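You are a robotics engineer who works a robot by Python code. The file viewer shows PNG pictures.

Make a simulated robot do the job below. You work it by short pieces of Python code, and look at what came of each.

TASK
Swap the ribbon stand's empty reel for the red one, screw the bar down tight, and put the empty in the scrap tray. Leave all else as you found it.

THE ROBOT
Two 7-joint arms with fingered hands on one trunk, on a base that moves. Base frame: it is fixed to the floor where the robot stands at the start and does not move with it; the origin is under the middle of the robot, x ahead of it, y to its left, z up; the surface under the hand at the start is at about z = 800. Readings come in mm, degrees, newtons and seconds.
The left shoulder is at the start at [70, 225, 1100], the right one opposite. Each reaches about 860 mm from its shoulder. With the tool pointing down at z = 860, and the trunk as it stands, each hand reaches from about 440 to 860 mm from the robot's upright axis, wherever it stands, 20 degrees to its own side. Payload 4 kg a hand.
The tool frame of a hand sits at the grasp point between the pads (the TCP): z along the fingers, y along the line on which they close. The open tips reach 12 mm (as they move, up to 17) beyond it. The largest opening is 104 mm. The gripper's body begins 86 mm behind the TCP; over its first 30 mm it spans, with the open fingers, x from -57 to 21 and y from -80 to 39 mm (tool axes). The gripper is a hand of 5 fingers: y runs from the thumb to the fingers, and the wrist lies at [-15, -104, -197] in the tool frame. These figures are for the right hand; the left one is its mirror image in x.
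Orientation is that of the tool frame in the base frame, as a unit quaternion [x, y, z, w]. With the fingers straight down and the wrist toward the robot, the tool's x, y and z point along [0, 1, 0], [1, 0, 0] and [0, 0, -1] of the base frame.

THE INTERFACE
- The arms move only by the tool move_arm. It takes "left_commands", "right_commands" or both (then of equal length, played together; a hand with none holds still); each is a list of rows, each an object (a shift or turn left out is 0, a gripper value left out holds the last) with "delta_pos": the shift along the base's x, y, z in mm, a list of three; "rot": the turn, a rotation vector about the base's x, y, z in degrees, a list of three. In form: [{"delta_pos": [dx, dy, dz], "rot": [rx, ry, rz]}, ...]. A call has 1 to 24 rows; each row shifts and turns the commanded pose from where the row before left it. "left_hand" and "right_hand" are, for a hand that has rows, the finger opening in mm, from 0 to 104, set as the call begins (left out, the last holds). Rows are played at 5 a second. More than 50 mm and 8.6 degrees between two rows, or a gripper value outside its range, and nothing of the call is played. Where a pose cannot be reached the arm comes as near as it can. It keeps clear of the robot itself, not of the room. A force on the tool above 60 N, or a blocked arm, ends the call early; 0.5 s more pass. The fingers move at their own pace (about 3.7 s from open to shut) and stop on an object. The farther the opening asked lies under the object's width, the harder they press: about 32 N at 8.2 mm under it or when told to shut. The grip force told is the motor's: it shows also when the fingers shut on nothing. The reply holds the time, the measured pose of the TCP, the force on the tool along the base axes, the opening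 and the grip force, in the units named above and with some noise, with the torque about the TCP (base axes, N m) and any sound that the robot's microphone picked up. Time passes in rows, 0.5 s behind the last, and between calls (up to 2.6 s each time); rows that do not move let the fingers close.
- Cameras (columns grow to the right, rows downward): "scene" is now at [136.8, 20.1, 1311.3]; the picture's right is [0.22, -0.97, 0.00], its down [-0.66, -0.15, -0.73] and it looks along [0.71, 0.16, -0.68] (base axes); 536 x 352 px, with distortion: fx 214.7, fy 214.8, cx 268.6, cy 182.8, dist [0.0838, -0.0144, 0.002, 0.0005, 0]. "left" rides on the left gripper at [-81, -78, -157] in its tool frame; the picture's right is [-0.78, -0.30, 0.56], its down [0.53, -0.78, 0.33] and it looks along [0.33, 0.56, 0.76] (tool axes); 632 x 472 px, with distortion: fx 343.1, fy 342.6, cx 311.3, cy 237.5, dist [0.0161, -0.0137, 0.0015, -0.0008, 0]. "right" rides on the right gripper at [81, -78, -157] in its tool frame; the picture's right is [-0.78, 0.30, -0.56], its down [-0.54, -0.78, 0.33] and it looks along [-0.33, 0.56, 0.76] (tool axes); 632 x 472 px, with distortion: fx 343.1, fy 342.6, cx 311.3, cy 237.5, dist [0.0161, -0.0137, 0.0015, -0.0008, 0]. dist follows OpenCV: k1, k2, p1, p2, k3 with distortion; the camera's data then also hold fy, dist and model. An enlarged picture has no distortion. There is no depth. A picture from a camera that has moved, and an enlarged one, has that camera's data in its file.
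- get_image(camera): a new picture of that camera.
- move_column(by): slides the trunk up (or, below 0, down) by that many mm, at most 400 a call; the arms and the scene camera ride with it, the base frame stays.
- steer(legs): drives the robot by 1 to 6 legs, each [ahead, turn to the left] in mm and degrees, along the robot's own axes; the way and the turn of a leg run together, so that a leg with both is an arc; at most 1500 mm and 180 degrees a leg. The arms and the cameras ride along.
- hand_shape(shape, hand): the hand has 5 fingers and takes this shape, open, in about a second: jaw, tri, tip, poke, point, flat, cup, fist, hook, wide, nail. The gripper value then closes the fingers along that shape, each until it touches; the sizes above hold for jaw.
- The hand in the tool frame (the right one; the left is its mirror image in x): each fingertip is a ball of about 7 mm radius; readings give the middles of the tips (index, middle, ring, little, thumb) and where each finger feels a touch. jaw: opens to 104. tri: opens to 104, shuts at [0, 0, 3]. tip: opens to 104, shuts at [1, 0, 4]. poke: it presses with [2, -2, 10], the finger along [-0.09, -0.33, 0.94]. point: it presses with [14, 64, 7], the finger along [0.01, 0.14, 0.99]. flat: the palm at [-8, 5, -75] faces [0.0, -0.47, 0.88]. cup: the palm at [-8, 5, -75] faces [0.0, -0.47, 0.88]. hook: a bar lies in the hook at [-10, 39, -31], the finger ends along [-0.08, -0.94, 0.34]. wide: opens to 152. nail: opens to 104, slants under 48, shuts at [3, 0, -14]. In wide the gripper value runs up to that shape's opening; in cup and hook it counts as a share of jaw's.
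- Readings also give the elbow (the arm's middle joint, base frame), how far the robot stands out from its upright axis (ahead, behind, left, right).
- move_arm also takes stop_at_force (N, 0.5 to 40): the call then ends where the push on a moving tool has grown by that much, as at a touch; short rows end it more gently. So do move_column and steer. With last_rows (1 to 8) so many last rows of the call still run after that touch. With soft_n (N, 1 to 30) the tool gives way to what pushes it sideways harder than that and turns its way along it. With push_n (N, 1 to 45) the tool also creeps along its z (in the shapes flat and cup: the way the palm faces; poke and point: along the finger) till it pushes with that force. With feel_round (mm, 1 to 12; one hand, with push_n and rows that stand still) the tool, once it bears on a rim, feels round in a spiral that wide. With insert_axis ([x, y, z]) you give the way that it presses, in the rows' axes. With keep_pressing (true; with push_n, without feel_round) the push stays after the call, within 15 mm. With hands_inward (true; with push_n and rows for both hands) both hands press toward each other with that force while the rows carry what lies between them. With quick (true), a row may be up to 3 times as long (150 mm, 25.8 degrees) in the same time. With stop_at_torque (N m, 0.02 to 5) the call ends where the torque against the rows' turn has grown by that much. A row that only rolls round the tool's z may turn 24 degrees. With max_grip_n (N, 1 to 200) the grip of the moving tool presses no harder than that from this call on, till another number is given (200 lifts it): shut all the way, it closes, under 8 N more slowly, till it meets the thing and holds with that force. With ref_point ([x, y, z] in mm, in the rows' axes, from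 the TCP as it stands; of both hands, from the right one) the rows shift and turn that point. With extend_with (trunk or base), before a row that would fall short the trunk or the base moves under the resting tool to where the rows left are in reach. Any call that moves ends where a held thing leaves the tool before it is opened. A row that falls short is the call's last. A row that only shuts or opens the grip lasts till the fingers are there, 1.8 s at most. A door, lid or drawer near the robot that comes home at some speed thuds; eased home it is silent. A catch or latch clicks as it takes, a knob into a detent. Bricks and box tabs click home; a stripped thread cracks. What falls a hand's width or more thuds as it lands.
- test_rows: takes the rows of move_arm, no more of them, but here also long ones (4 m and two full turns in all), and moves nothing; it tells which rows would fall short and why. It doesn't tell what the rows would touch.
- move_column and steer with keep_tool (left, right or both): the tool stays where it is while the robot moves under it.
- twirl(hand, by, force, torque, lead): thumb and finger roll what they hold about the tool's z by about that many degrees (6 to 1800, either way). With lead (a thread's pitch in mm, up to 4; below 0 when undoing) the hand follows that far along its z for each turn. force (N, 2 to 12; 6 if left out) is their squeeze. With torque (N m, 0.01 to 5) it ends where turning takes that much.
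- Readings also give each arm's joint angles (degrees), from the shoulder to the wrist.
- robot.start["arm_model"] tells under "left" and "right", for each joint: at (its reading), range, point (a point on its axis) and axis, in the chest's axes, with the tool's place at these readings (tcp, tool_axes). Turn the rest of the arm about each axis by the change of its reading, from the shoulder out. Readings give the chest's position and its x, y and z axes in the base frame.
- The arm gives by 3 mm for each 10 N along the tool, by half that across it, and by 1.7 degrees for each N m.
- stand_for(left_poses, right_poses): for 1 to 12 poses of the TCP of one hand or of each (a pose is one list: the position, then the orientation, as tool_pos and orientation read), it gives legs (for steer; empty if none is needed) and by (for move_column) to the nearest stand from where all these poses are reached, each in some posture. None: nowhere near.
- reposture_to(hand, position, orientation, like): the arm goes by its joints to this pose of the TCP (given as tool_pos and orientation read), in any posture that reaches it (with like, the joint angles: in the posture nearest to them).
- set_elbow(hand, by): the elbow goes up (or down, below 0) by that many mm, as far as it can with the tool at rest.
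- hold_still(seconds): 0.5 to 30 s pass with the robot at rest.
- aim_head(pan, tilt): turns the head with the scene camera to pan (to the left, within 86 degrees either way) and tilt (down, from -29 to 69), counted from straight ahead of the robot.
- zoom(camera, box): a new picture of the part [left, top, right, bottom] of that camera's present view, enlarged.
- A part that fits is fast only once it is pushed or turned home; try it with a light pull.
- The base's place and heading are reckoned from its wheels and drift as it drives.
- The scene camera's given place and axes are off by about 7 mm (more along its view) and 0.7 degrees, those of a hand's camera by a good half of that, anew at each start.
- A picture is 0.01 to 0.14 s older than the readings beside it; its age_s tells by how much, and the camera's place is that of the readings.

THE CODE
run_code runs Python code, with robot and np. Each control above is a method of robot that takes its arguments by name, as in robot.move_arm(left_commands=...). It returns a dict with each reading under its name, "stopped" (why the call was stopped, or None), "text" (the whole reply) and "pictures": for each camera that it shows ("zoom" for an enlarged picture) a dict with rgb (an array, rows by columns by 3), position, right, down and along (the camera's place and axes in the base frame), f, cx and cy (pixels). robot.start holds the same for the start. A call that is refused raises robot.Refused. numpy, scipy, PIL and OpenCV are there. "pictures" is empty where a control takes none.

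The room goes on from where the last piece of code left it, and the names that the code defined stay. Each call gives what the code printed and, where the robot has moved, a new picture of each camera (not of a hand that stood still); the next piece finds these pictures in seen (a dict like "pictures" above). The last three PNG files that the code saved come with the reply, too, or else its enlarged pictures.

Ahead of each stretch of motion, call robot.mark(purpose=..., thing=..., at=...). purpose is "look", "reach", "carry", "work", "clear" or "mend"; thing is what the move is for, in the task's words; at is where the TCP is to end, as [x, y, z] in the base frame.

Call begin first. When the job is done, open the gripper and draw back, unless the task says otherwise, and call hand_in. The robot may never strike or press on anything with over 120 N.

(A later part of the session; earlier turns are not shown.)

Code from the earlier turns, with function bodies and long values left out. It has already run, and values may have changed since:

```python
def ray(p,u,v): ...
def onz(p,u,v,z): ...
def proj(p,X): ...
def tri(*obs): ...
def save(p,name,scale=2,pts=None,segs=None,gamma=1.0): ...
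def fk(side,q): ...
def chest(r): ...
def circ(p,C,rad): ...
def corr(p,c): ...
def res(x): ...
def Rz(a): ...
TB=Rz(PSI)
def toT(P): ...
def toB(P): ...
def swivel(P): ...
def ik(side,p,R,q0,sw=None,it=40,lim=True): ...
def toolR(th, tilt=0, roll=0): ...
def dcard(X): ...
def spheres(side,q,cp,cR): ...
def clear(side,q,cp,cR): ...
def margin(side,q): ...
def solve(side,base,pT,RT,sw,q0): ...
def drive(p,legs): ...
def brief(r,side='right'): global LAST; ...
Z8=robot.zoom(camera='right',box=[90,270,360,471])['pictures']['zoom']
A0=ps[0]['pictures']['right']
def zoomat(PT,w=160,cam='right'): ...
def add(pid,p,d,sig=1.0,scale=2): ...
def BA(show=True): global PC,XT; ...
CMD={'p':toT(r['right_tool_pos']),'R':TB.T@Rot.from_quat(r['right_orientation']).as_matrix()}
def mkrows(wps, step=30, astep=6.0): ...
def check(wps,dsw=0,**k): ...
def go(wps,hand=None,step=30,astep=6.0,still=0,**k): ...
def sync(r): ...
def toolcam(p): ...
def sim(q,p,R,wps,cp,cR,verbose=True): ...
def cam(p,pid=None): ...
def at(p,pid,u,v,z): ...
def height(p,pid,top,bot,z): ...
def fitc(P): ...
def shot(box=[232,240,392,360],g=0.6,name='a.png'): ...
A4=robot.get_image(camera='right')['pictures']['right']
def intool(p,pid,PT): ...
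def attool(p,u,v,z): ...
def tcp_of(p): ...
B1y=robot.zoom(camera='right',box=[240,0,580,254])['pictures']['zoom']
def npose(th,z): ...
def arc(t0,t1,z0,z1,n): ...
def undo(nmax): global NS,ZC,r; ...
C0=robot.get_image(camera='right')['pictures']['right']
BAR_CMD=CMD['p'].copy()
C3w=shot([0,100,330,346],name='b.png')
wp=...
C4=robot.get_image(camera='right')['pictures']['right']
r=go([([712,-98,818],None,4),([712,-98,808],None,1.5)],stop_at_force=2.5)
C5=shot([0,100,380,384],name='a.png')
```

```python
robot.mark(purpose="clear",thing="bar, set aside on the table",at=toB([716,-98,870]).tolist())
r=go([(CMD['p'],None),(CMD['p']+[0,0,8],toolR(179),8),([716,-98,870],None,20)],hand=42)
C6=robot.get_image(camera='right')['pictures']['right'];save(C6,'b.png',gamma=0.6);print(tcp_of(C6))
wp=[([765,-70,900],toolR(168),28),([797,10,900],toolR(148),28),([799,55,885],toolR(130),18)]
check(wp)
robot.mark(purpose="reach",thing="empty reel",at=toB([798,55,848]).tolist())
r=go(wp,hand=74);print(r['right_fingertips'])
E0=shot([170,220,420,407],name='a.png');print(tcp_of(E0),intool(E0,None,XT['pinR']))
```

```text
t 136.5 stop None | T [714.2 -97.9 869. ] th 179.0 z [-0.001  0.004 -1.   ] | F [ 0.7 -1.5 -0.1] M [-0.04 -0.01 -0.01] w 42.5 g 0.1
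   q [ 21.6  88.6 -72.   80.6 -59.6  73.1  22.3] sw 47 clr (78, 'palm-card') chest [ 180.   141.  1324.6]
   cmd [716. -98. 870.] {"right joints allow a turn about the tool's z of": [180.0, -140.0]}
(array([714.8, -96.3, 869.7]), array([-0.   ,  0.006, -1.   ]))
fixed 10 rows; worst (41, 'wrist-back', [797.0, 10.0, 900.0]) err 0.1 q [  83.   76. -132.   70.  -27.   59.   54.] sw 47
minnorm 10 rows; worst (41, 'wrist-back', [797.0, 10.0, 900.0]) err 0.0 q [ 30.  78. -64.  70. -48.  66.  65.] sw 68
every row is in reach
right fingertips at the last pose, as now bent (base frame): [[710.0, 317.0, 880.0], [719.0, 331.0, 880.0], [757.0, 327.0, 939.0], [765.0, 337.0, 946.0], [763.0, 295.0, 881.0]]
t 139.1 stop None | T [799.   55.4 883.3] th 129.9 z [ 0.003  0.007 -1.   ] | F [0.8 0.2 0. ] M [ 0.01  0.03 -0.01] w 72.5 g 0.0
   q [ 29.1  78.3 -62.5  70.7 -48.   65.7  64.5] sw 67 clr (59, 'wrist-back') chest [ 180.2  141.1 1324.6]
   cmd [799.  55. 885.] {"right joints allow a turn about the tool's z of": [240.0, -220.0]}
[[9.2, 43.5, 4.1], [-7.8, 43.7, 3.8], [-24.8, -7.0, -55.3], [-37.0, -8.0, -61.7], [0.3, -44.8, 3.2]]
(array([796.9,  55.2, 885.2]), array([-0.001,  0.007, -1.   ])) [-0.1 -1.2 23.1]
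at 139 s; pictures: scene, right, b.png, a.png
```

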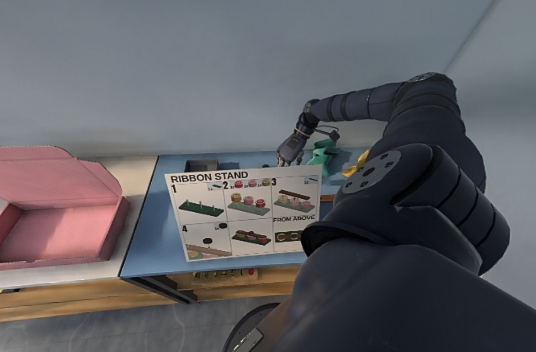

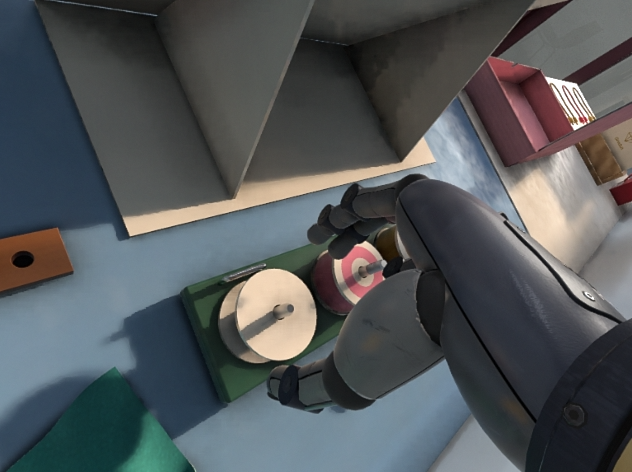

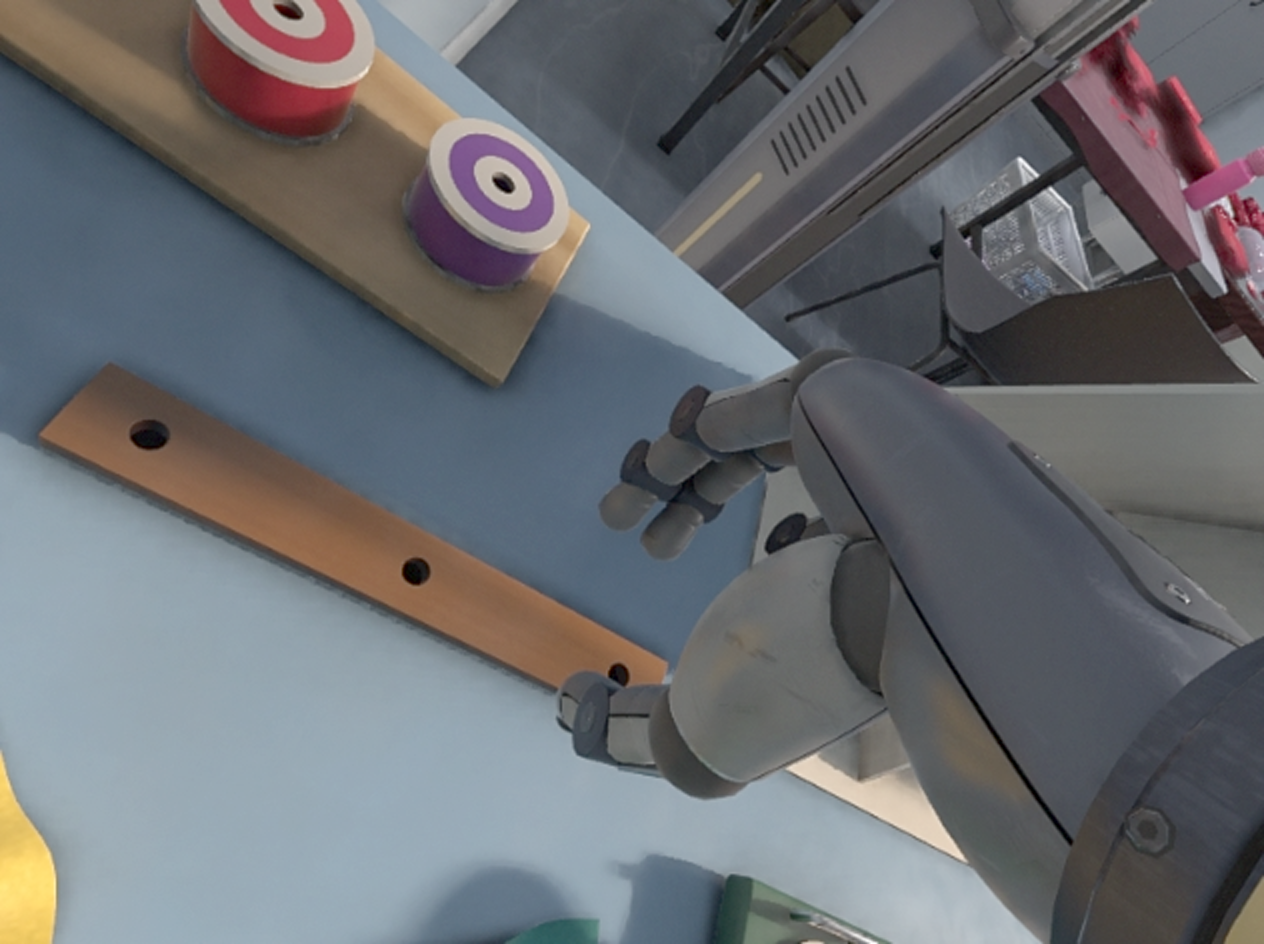

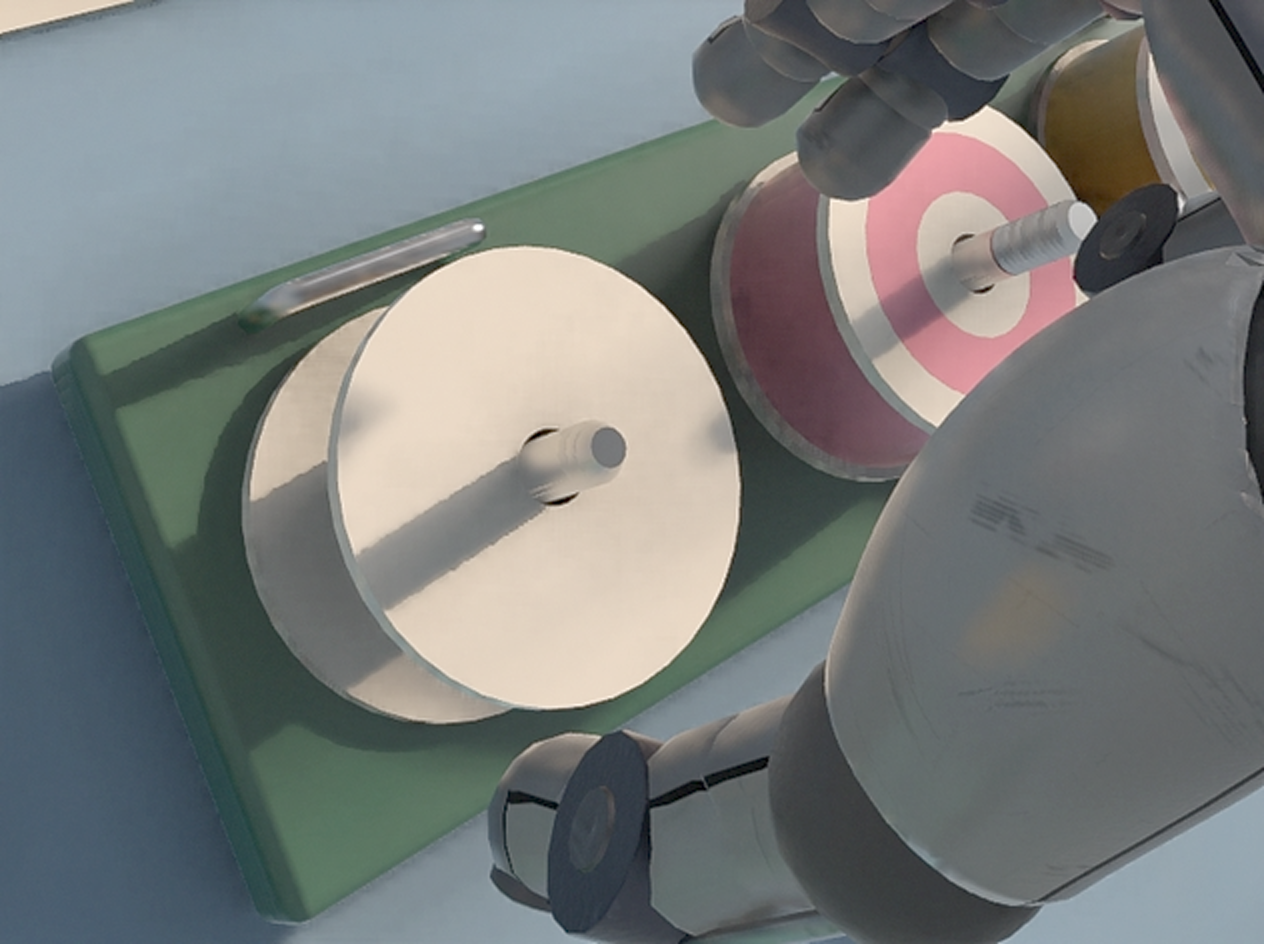

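```python
r=go([([799.6,54.2,860],None,13),([799.6,54.2,848],None,6)])
E1=shot([190,210,440,397],name='a.png');print(tcp_of(E1),intool(E1,None,XT['pinR']))
e=intool(E1,None,XT['pinR'])-[0,0.3,-15.0]
print(e)
if np.abs(e).max()<3:
    r=go([(CMD['p']+CMD['R']@e*0.7,None)],hand=0,max_grip_n=8,still=5);print(r['right_fingertips'])
    E2=shot([190,210,440,397],name='b.png');print(tcp_of(E2),intool(E2,None,XT['pinR']))
```

```text
t 140.2 stop None | T [799.4  54.1 846.4] th 130.0 z [ 0.001  0.006 -1.   ] | F [ 0.1  0.5 -0.2] M [-0.    0.02  0.01] w 72.5 g 0.1
   q [ 27.8  73.2 -62.9  64.2 -48.1  65.2  60.6] sw 67 clr (58, 'wrist-back') chest [ 180.4  141.1 1324.6]
   cmd [799.6  54.2 848. ] {"right joints allow a turn about the tool's z of": [70.0, -220.0]}
(array([796.6,  53.2, 846.5]), array([ 0.   ,  0.006, -1.   ])) [ -1.8   0.4 -15.7]
[-1.8  0.1 -0.7]
t 141.9 stop None | T [800.4  55.8 848.1] th 130.0 z [ 0.003  0.005 -1.   ] | F [0.2 0.5 0.1] M [ 0.03 -0.02  0.02] w 49.8 g 8.7
   q [ 28.1  73.2 -62.9  64.2 -48.3  65.4  60.9] sw 68 clr (57, 'wrist-back') chest [ 180.3  141.2 1324.6]
   cmd [800.5  55.1 848.5] {'left_mean force': [-0.03, 0.1, 0.08], 'right_mean force': [-0.49, 0.5, -0.18], 'right_touch': [[7.6, 26.4, 1.3], [-7.0, 26.2, 0.8], None, None, [1.3, -27.9, 3.2]], "right joints allow a turn about the tool's z of": [250.0, -220.0]}
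[[8.8, 31.0, 4.0], [-9.4, 31.1, 3.4], [-25.4, -6.8, -58.7], [-36.1, -8.6, -65.1], [0.0, -34.0, 3.0]]
(array([798.9,  54.3, 847. ]), array([ 0.001,  0.006, -1.   ])) [  0.7   1.  -15.2]
at 142 s; pictures: scene, right, a.png, b.png
```

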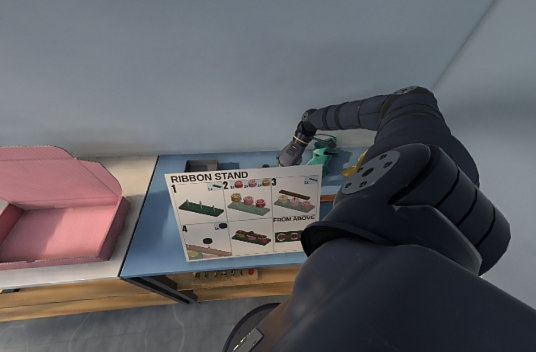

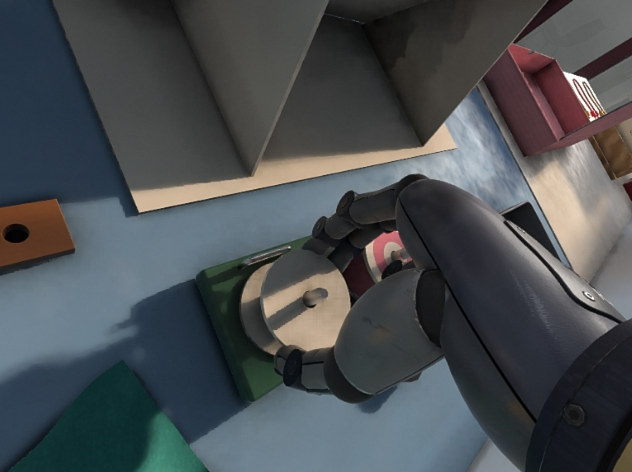

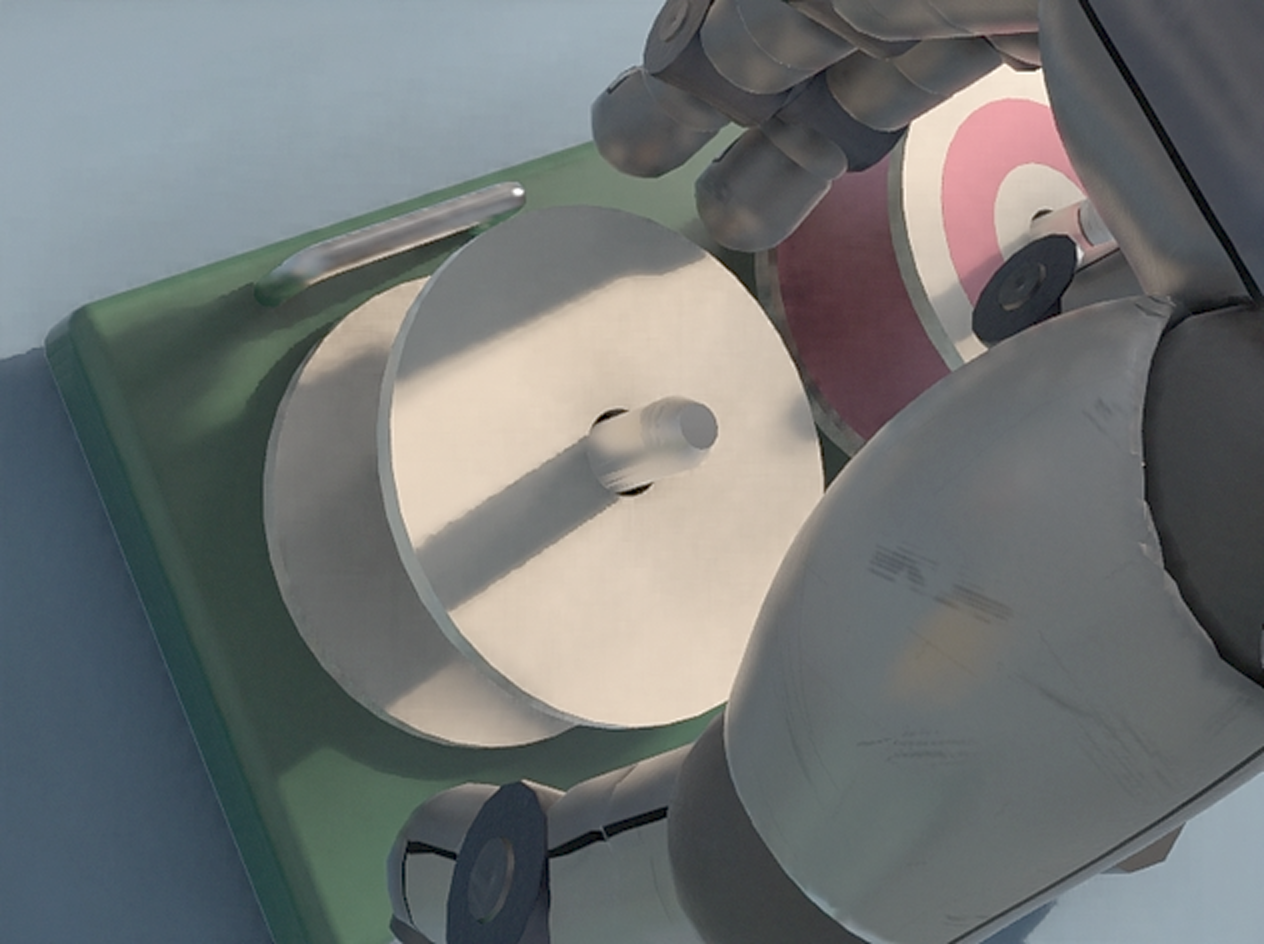

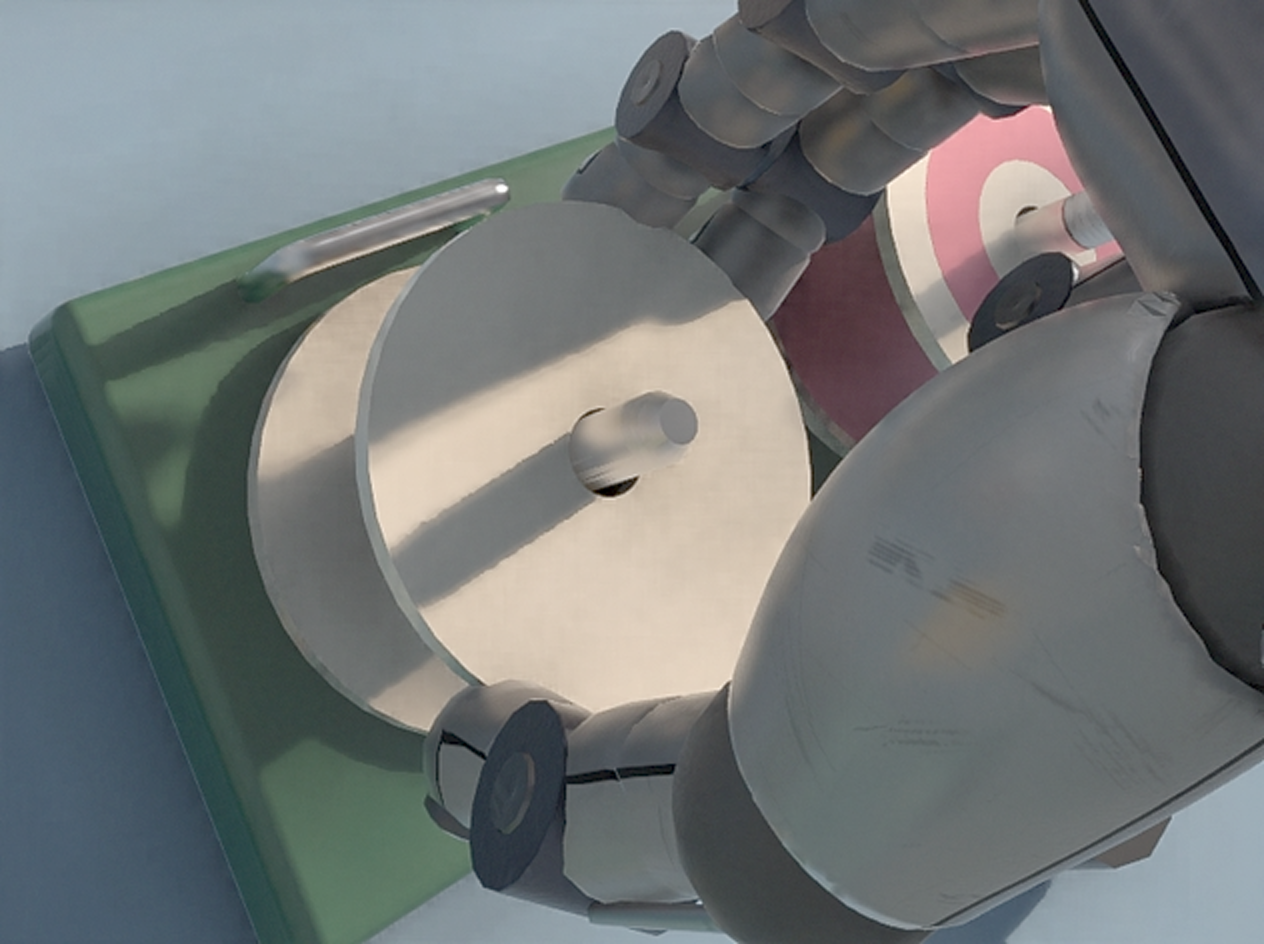

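```python
REEL_CMD=CMD['p'].copy()
robot.mark(purpose="carry",thing="empty reel to the scrap tray",at=toB([860,400,840]).tolist())
r=go([(REEL_CMD+[0,0,68],None,5)],stop_at_force=6);print(r['right_fingertips'])
E3=shot([190,210,440,397],name='b.png');print(tcp_of(E3),intool(E3,None,XT['pinR']))
def tri2(*o): 
    X,e=tri(*[(cam(p,i),(u+.5)/2-.5,(v+.5)/2-.5) for p,i,u,v in o]);return toT(X).round(1),e
print(tri2((A0,'A0',603,433),(A4,'A4',863,246),(Z8,'3',879,432)),tri2((A0,'A0',671,508),(A4,'A4',962,375),(Z8,'3',1037,369)),tri2((A0,'A0',525,512),(C0,'C0',848,840)))
for uv in [(603,433),(671,508),(607,594),(525,512)]: print(at(A0,'A0',*uv,836).round())
print('red',tri2((B1y,'B1',1091,765),(C6,None,287,10)),'purple',tri2((C6,None,504,182),(C4,None,560,112)))
cp,cR=chest(r);cpT=toT(cp);cRT=TB.T@cR
for th in (75,90):
    sim(r['right_joint angles'],CMD['p'],CMD['R'],[('mid',[830,200,918],toolR(108)),('tray+',[858,395,900],toolR(th)),('tray',[858,398,838],None)],cpT,cRT)
```

```text
t 145.0 stop None | T [799.6  55.4 915.3] th 130.0 z [ 0.006  0.003 -1.   ] | F [-0.5  0.7  0.1] M [-0.02  0.01  0.03] w 39.5 g 7.6
   q [ 30.3  81.8 -61.1  74.9 -48.3  67.   67.5] sw 69 clr (58, 'wrist-back') chest [ 180.4  141.  1324.6]
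   cmd [800.5  55.1 916.5] {'right_touch': [[9.4, 29.8, -13.7], [-4.4, 18.2, 4.2], None, None, [1.1, -23.0, 1.6]], "right joints allow a turn about the tool's z of": [240.0, -270.0]}
[[9.2, 27.0, 3.1], [-8.7, 23.1, 2.6], [-25.2, -3.7, -67.2], [-36.8, -6.6, -70.3], [-0.5, -27.9, 2.6]]
(array([798. ,  55.8, 916.9]), array([ 0.004,  0.005, -1.   ])) [ 1.3 -0.8 54.7]
(array([818.2, 469.8, 831.1]), [1.3, 1.6, 1.3]) (array([921.2, 465.3, 831.2]), [1.1, 1.6, 0.6]) (array([812.5, 340.9, 837. ]), [1.7, 1.7])
[818. 464. 836.]
[918. 461. 836.]
[914. 340. 836.]
[811. 340. 836.]
red (array([ 571. , -270.8,  840.3]), [1.0, 1.0]) purple (array([ 573.1, -184. ,  840.7]), [0.4, 0.4])
   mid [ 42.  69. -62.  75. -62.  54. 103.] sw 85 (56, 'wrist-back') marg 48 e 0
   tray+ [ 57.  45. -74.  62. -95.  37. 161.] sw 95 (57, 'cam-card') marg 11 e 0
   tray [ 52.  38. -72.  50. -90.  33. 149.] sw 97 (32, 'fore-card') marg 12 e 0
   mid [ 42.  69. -62.  75. -62.  54. 103.] sw 85 (56, 'wrist-back') marg 48 e 0
   tray+ [ 57.  41. -69.  53. -81.  46. 131.] sw 99 (59, 'wrist-back') marg 41 e 0
   tray [ 53.  33. -66.  38. -76.  44. 118.] sw 102 (30, 'fore-card') marg 36 e 0
at 145 s; pictures: scene, right, b.png
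```

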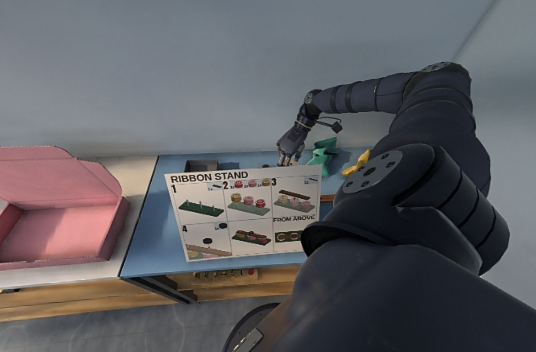

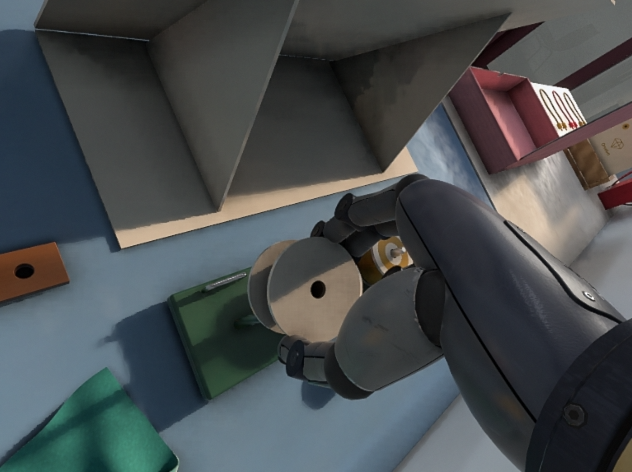

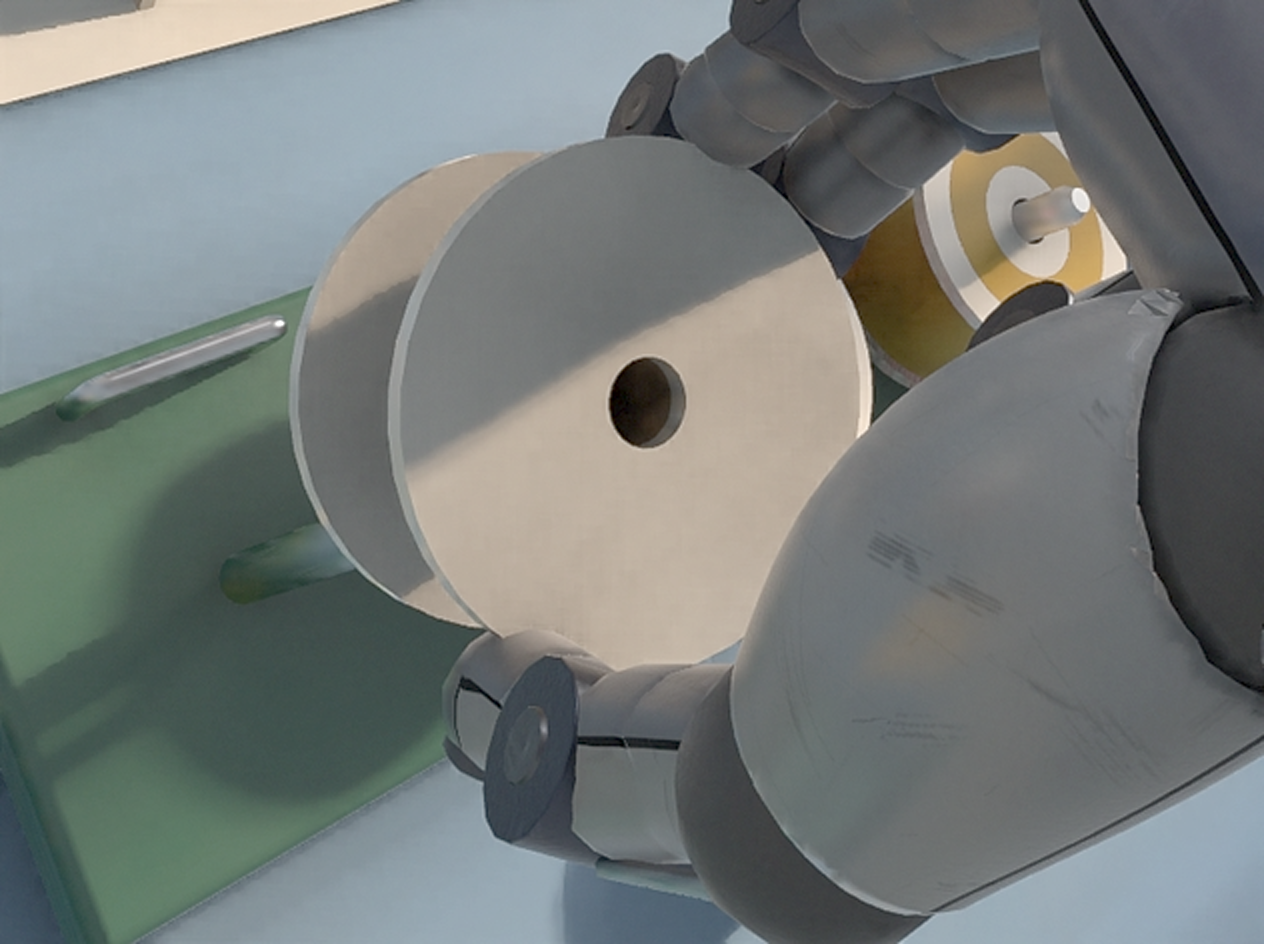

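```python
wp=[([815,85,926],toolR(122),14),([842,190,925],toolR(104),24),([860,360,912],toolR(90),25),([864,396,885],toolR(88),16)]
check(wp)
r=go(wp);print(r['right_fingertips'])
E4=shot([130,190,470,444],name='b.png');print(tcp_of(E4))
```

```text
fixed 18 rows; worst (52, 'wrist-back', [815.0, 85.0, 926.0]) err 0.1 q [  72.   40. -107.   49.  -45.   33.  121.] sw 69
minnorm 18 rows; worst (52, 'wrist-back', [815.0, 85.0, 926.0]) err 0.2 q [ 56.  39. -68.  49. -81.  44. 130.] sw 100
every row is in reach
right fingertips at the last pose, as now bent (base frame): [[674.0, 676.0, 882.0], [692.0, 678.0, 882.0], [715.0, 656.0, 951.0], [727.0, 658.0, 956.0], [698.0, 626.0, 882.0]]
t 149.1 stop None | T [866.6 395.8 884. ] th 88.1 z [ 0.001 -0.004 -1.   ] | F [0.2 0.6 0.2] M [-0.04 -0.02  0.  ] w 38.7 g 7.9
   q [ 56.3  39.5 -69.3  49.3 -79.7  43.9 130.1] sw 99 clr (58, 'wrist-back') chest [ 181.8  141.7 1325. ]
   cmd [864. 396. 885.] {'right_touch': [[9.0, 29.4, -14.5], [-4.5, 19.5, 4.1], None, None, [2.1, -22.5, 0.6]], "right joints allow a turn about the tool's z of": [20.0, -20.0]}
[[9.2, 27.0, 3.1], [-8.7, 23.1, 2.6], [-25.2, -3.7, -67.2], [-36.8, -6.6, -70.3], [0.3, -28.0, 3.0]]
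(array([864. , 395.3, 884.4]), array([-0.   , -0.004, -1.   ]))
at 149 s; pictures: scene, right, b.png
```

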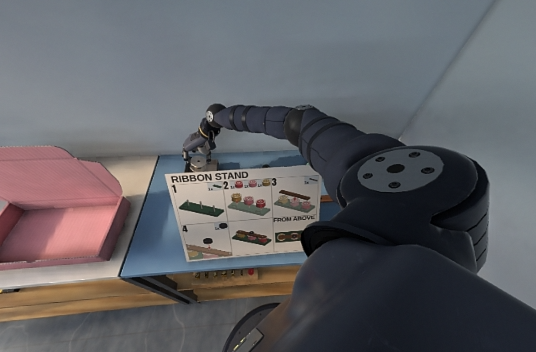

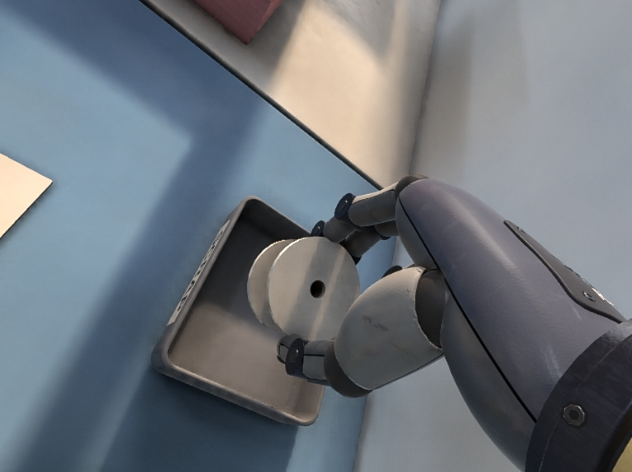

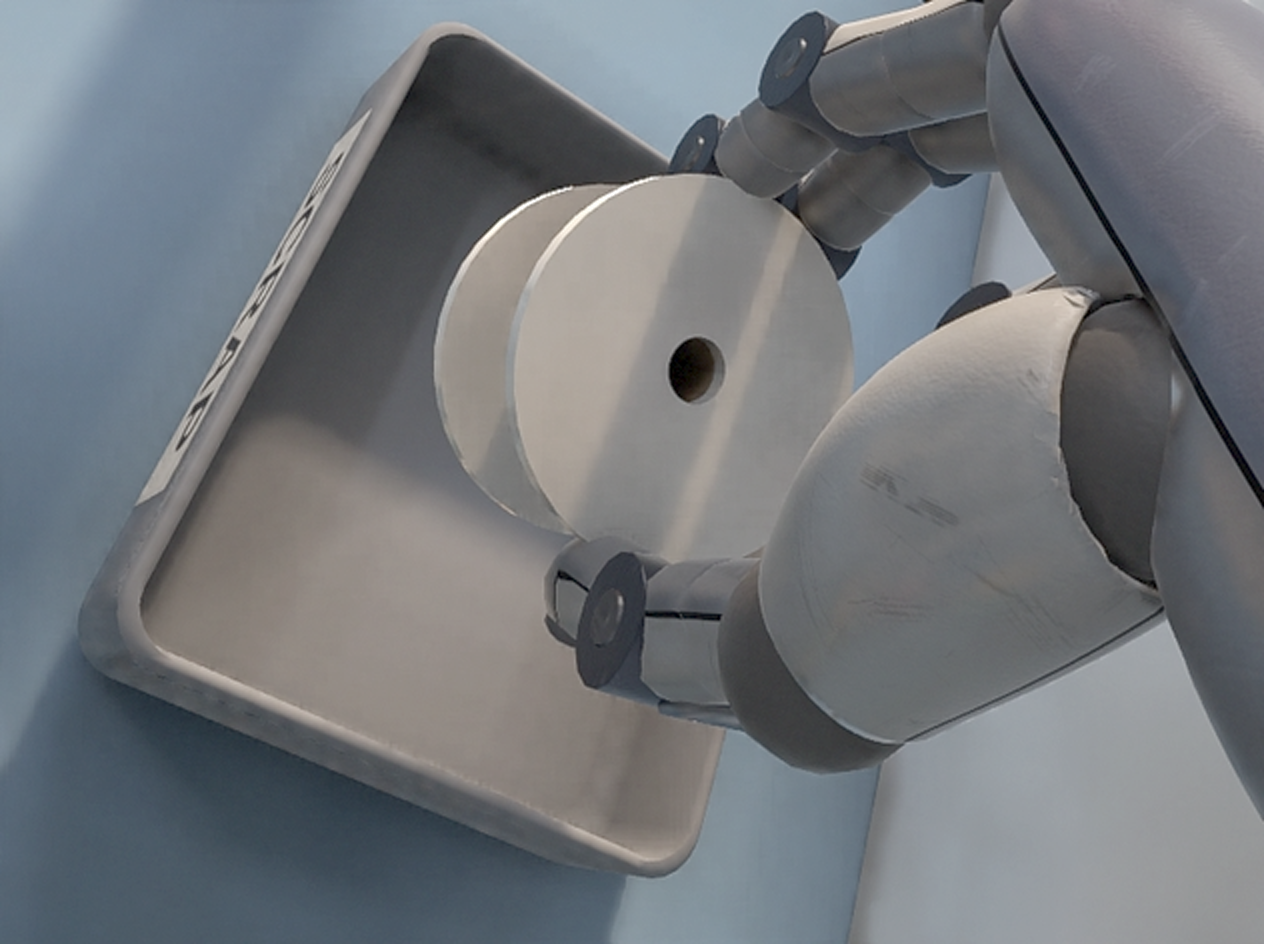

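```python
print(tri2((A0,'A0',603,433),(E4,None,452,26)),tri2((A0,'A0',607,594),(E4,None,672,866)),tri2((A0,'A0',525,512),(E4,None,130,630)))
wp=[([864,397,850],None,6),([864,397,828],None,2)]
check(wp)
r=go(wp,stop_at_force=2.5);print(r['right_fingertips'])
E5=shot([130,190,470,444],name='b.png');print(tcp_of(E5))
```

```text
(array([822.9, 488.3, 807.7]), [0.6, 0.6]) (array([916.6, 343.5, 832.2]), [1.5, 1.5]) (array([815. , 347.6, 824.1]), [1.9, 1.9])
fixed 17 rows; worst (30, 'fore-card', [864.0, 397.0, 828.0]) err 0.1 q [ 54.  32. -70.  34. -71.  42. 117.] sw 99
minnorm 17 rows; worst (26, 'fore-card', [864.0, 397.0, 828.0]) err 0.1 q [ 53.  31. -66.  34. -75.  43. 117.] sw 102
every row is in reach
right fingertips at the last pose, as now bent (base frame): [[673.0, 678.0, 825.0], [691.0, 679.0, 825.0], [714.0, 658.0, 894.0], [726.0, 659.0, 899.0], [697.0, 627.0, 825.0]]
t 153.1 stop stopped in row 17 (right hand): the force on the tool changed by as much as was asked; the commanded pose now lies on the row's line, as far along as the tool got | T [863.5 398.4 833.4] th 88.1 z [ 0.003 -0.005 -1.   ] | F [-0.3 -0.1  0.1] M [ 0.02  0.02 -0.02] w 38.9 g 8.3
   q [ 53.2  32.3 -66.5  36.4 -75.8  42.5 119. ] sw 102 clr (30, 'fore-card') chest [ 182.5  142.8 1325.1]
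   cmd [863.5 398.4 833.4] {'right_touch': [[9.5, 31.3, -14.9], [-4.1, 19.9, 3.3], None, None, [1.4, -23.0, -0.3]], "right joints allow a turn about the tool's z of": [10.0, -10.0], 'stopped in row 17 (right hand)': "the force on the tool changed by as much as was asked; the commanded pose now lies on the row's line, as far along as the tool got"}
[[9.2, 27.0, 3.1], [-8.2, 22.1, 3.3], [-25.2, -3.7, -67.2], [-36.8, -6.6, -70.3], [-0.6, -28.6, 2.7]]
(array([862.2, 397. , 832.4]), array([ 0.003, -0.002, -1.   ]))
at 153 s; pictures: scene, right, b.png
```

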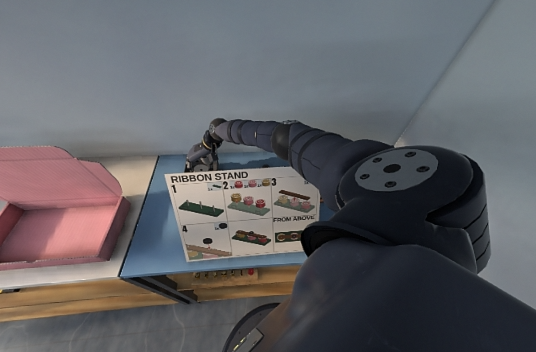

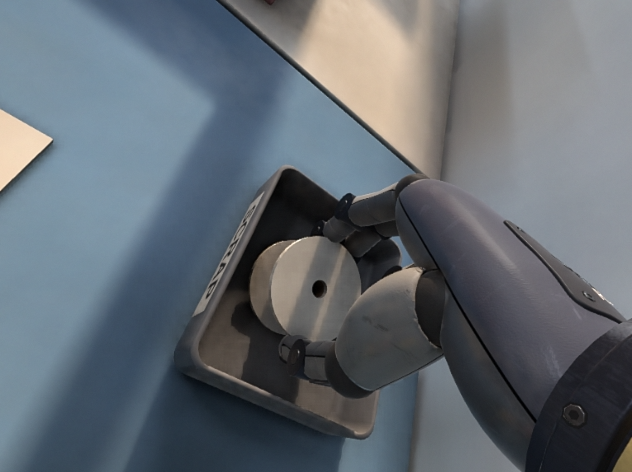

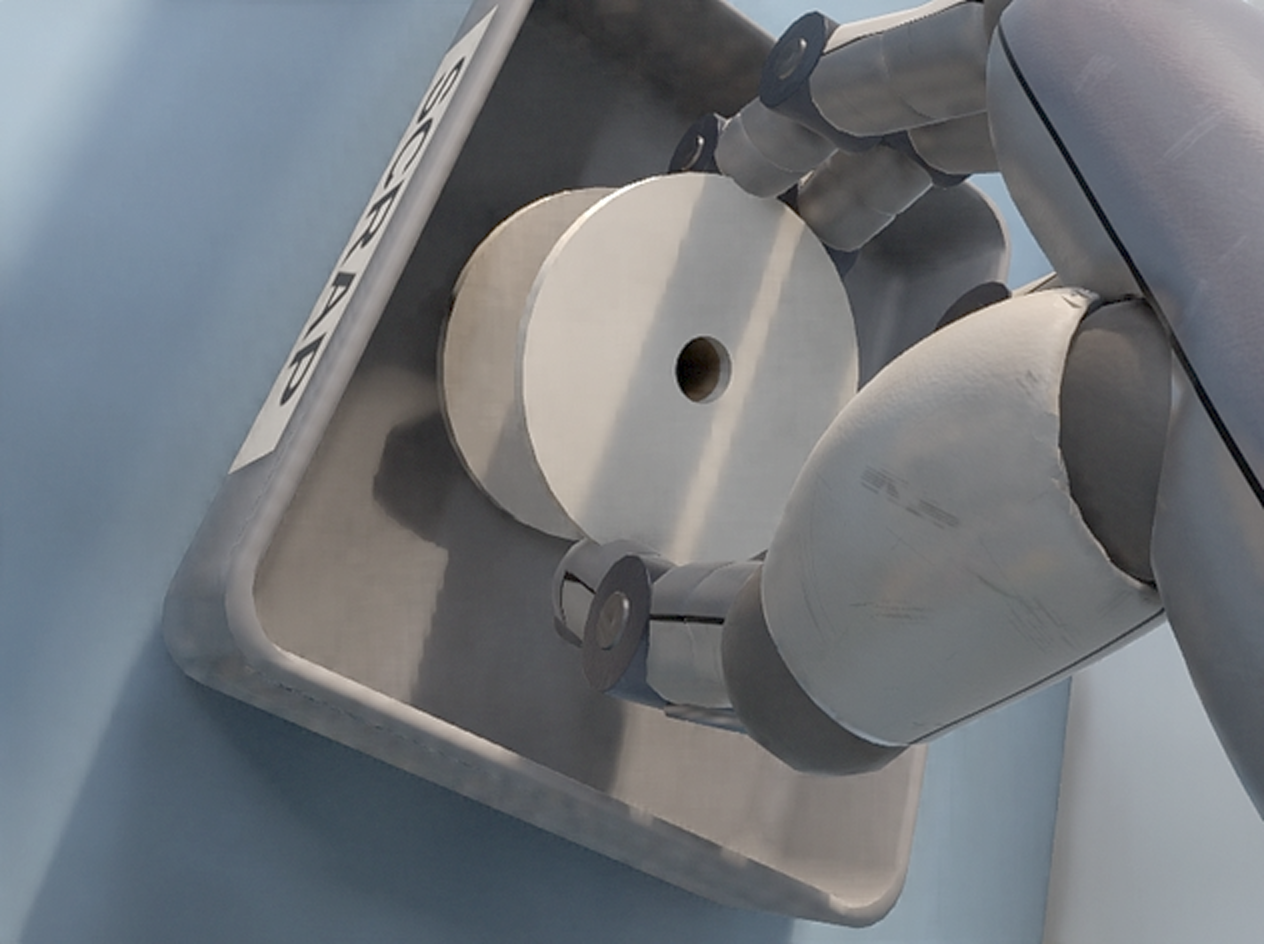

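```python
robot.mark(purpose="clear",thing="empty reel in the scrap tray",at=toB([862,400,885]).tolist())
r=go([(CMD['p']+[0,4,-0.5],toolR(88),1)],hand=76,still=1)
E6=shot([130,190,470,444],name='a.png')
if not any(r.get('right_touch',[None])):
    r=go([(CMD['p']+[0,0,20],None,7),([860,398,885],None,16)])
    E7=shot([130,190,470,444],name='b.png')
print('right edge',at(B1y,'B1',572,0,801),at(B1y,'B1',980,548,801))
cp,cR=chest(r);cpT=toT(cp);cRT=TB.T@cR
sim(r['right_joint angles'],CMD['p'],CMD['R'],[('a',[850,330,910],toolR(92)),('b',[815,20,915],toolR(122)),('c',[760,-130,912],toolR(145)),('d',[610,-255,900],toolR(166)),('red+',[572,-271,878],toolR(170)),('red',[572,-271,835],None)],cpT,cRT)
```

```text
t 154.8 stop None | T [862.9 402.4 833. ] th 87.8 z [ 0.003  0.004 -1.   ] | F [-0.5 -0.  -0.2] M [ 0.03  0.01 -0.05] w 74.5 g 0.1
   q [ 53.2  31.6 -66.2  35.6 -75.6  42.  118.8] sw 102 clr (28, 'fore-card') chest [ 182.5  142.9 1325.1]
   cmd [863.5 402.4 832.9] {"right joints allow a turn about the tool's z of": [10.0, -10.0]}
t 156.5 stop None | T [859.7 395.8 883.4] th 87.8 z [ 0.005  0.005 -1.   ] | F [ 0.7  0.7 -0.5] M [-0.01  0.    0.  ] w 74.4 g 0.0
   q [ 56.   40.5 -70.1  52.  -80.5  42.3 132.5] sw 98 clr (62, 'upper-card') chest [ 182.4  142.7 1325.1]
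   cmd [860. 398. 885.] {"right joints allow a turn about the tool's z of": [10.0, -20.0]}
right edge [ 940.04699536 -441.46104518  801.        ] [ 615.35986021 -433.45929053  801.        ]
   a [ 53.  53. -69.  67. -78.  45. 131.] sw 93 (64, 'wrist-back') marg 40 e 0
   b [ 27.  85. -62.  72. -41.  64.  65.] sw 62 (52, 'wrist-back') marg 43 e 0
   c [ 17.  94. -72.  68. -33.  74.  28.] sw 39 (53, 'wrist-back') marg 41 e 0
   d [  9. 104. -96.  86. -26.  55.  -8.] sw 4 (53, 'cam-rwall') marg 42 e 0
   red+ [   8.  102. -101.   88.  -25.   48.  -14.] sw -3 (41, 'cam-rwall') marg 43 e 0
   red [   8.   94. -102.   81.  -23.   47.  -15.] sw -5 (41, 'cam-rwall') marg 45 e 0
at 156 s; pictures: scene, right, a.png, b.png
```

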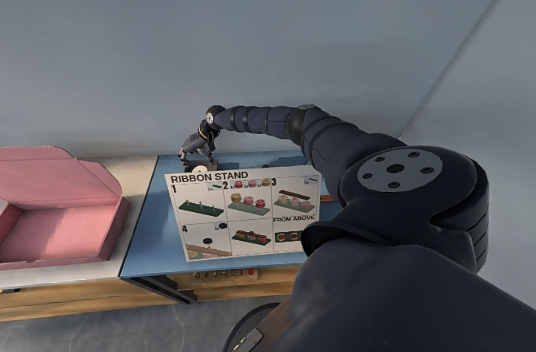

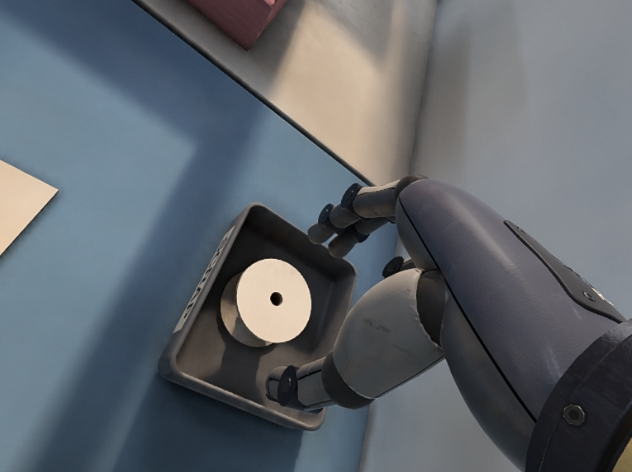

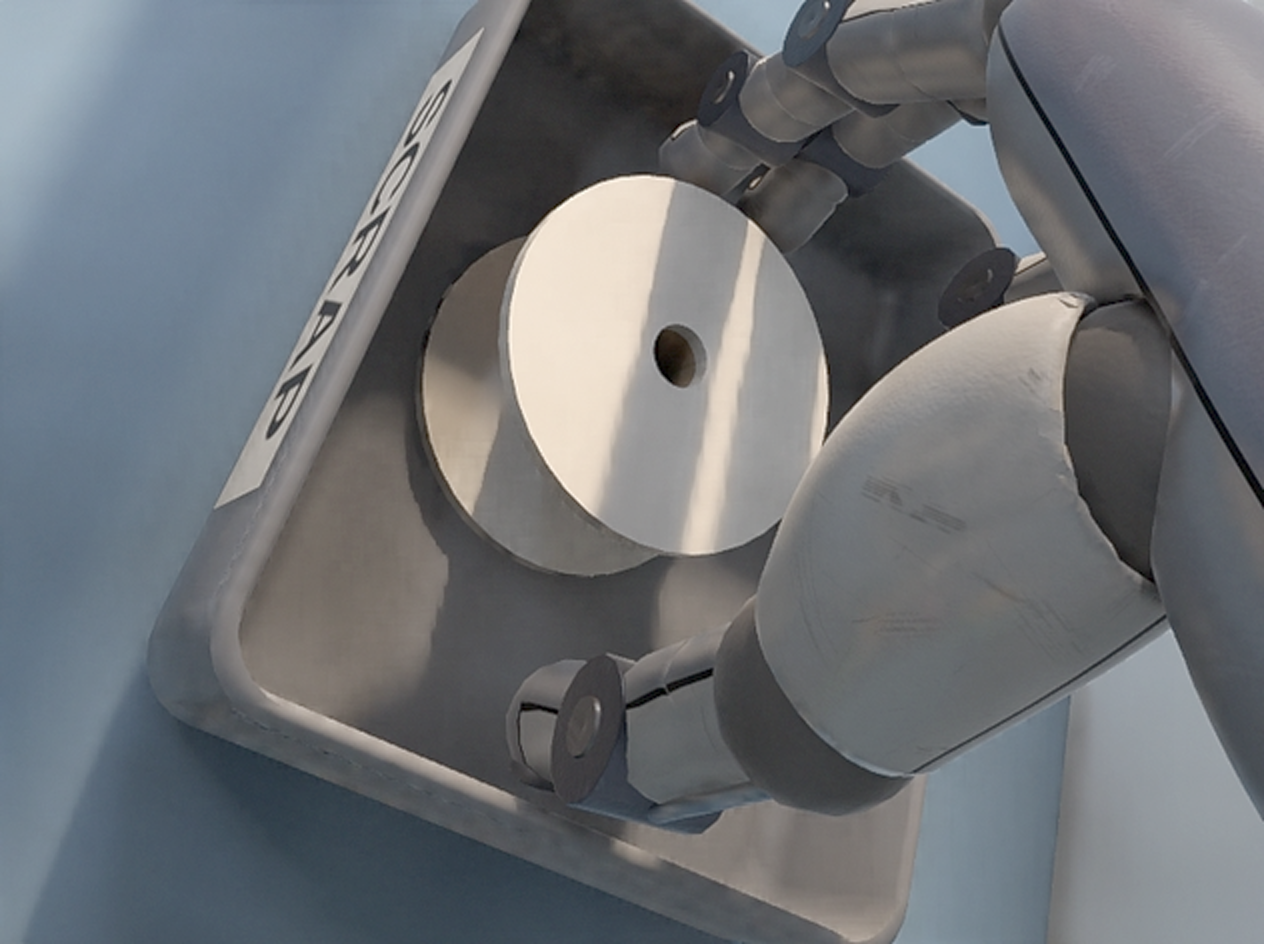

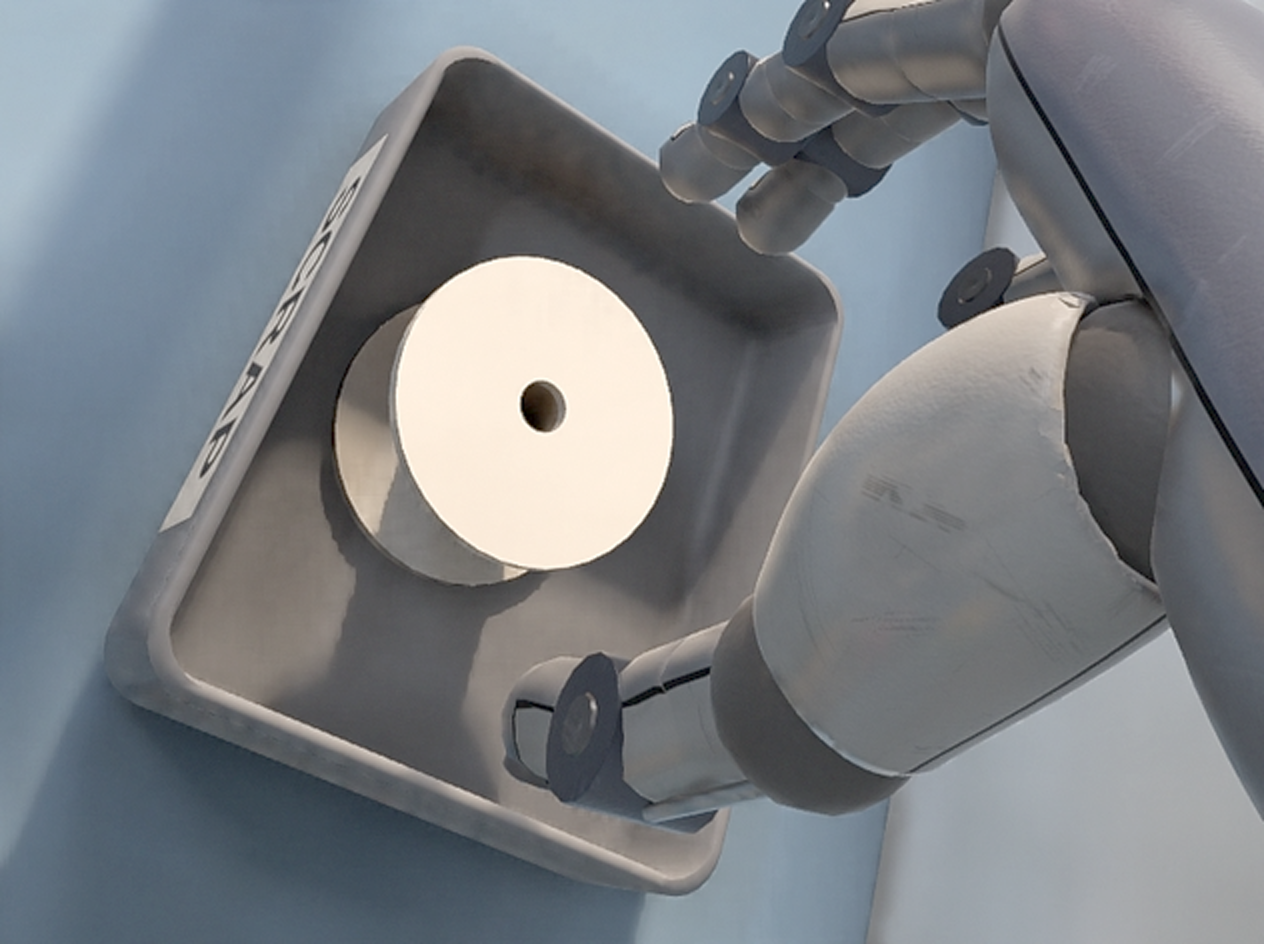

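```python
wp=[([850,330,910],toolR(92),26),([815,20,915],toolR(122),40),([760,-130,912],toolR(145),41),([610,-255,900],toolR(167),40),([572,-271,880],toolR(172),16)]
rows,_=mkrows(wp);print(len(rows),robot.test_rows(right_commands=rows)['text'][:200])
robot.mark(purpose="reach",thing="red reel",at=toB([571,-271,832]).tolist())
r=go(wp)
G0=shot([170,220,420,407],name='a.png',g=0.8);print(tcp_of(G0))
```

```text
23 every row is in reach
right fingertips at the last pose, as now bent (base frame): [[586.0, -90.0, 875.0], [583.0, -72.0, 875.0], [631.0, -47.0, 935.0], [631.0, -35.0, 941.0], [674.0, -64.0, 876.0]]
t 161.5 stop None | T [ 573.4 -271.9  880.4] th 171.5 z [-0.003  0.005 -1.   ] | F [ 0.3 -0.3  0.6] M [-0.01 -0.03 -0.01] w 74.5 g 0.1
   q [  6.4 101.8 -99.1  87.8 -26.3  47.9 -14.4] sw -3 clr (43, 'cam-rwall') chest [ 182.5  142.7 1325.5]
   cmd [ 572. -271.  880.] {"right joints allow a turn about the tool's z of": [220.0, -100.0]}
(array([ 572.1, -272. ,  880.6]), array([-0.006,  0.003, -1.   ]))
at 162 s; pictures: scene, right, a.png
```

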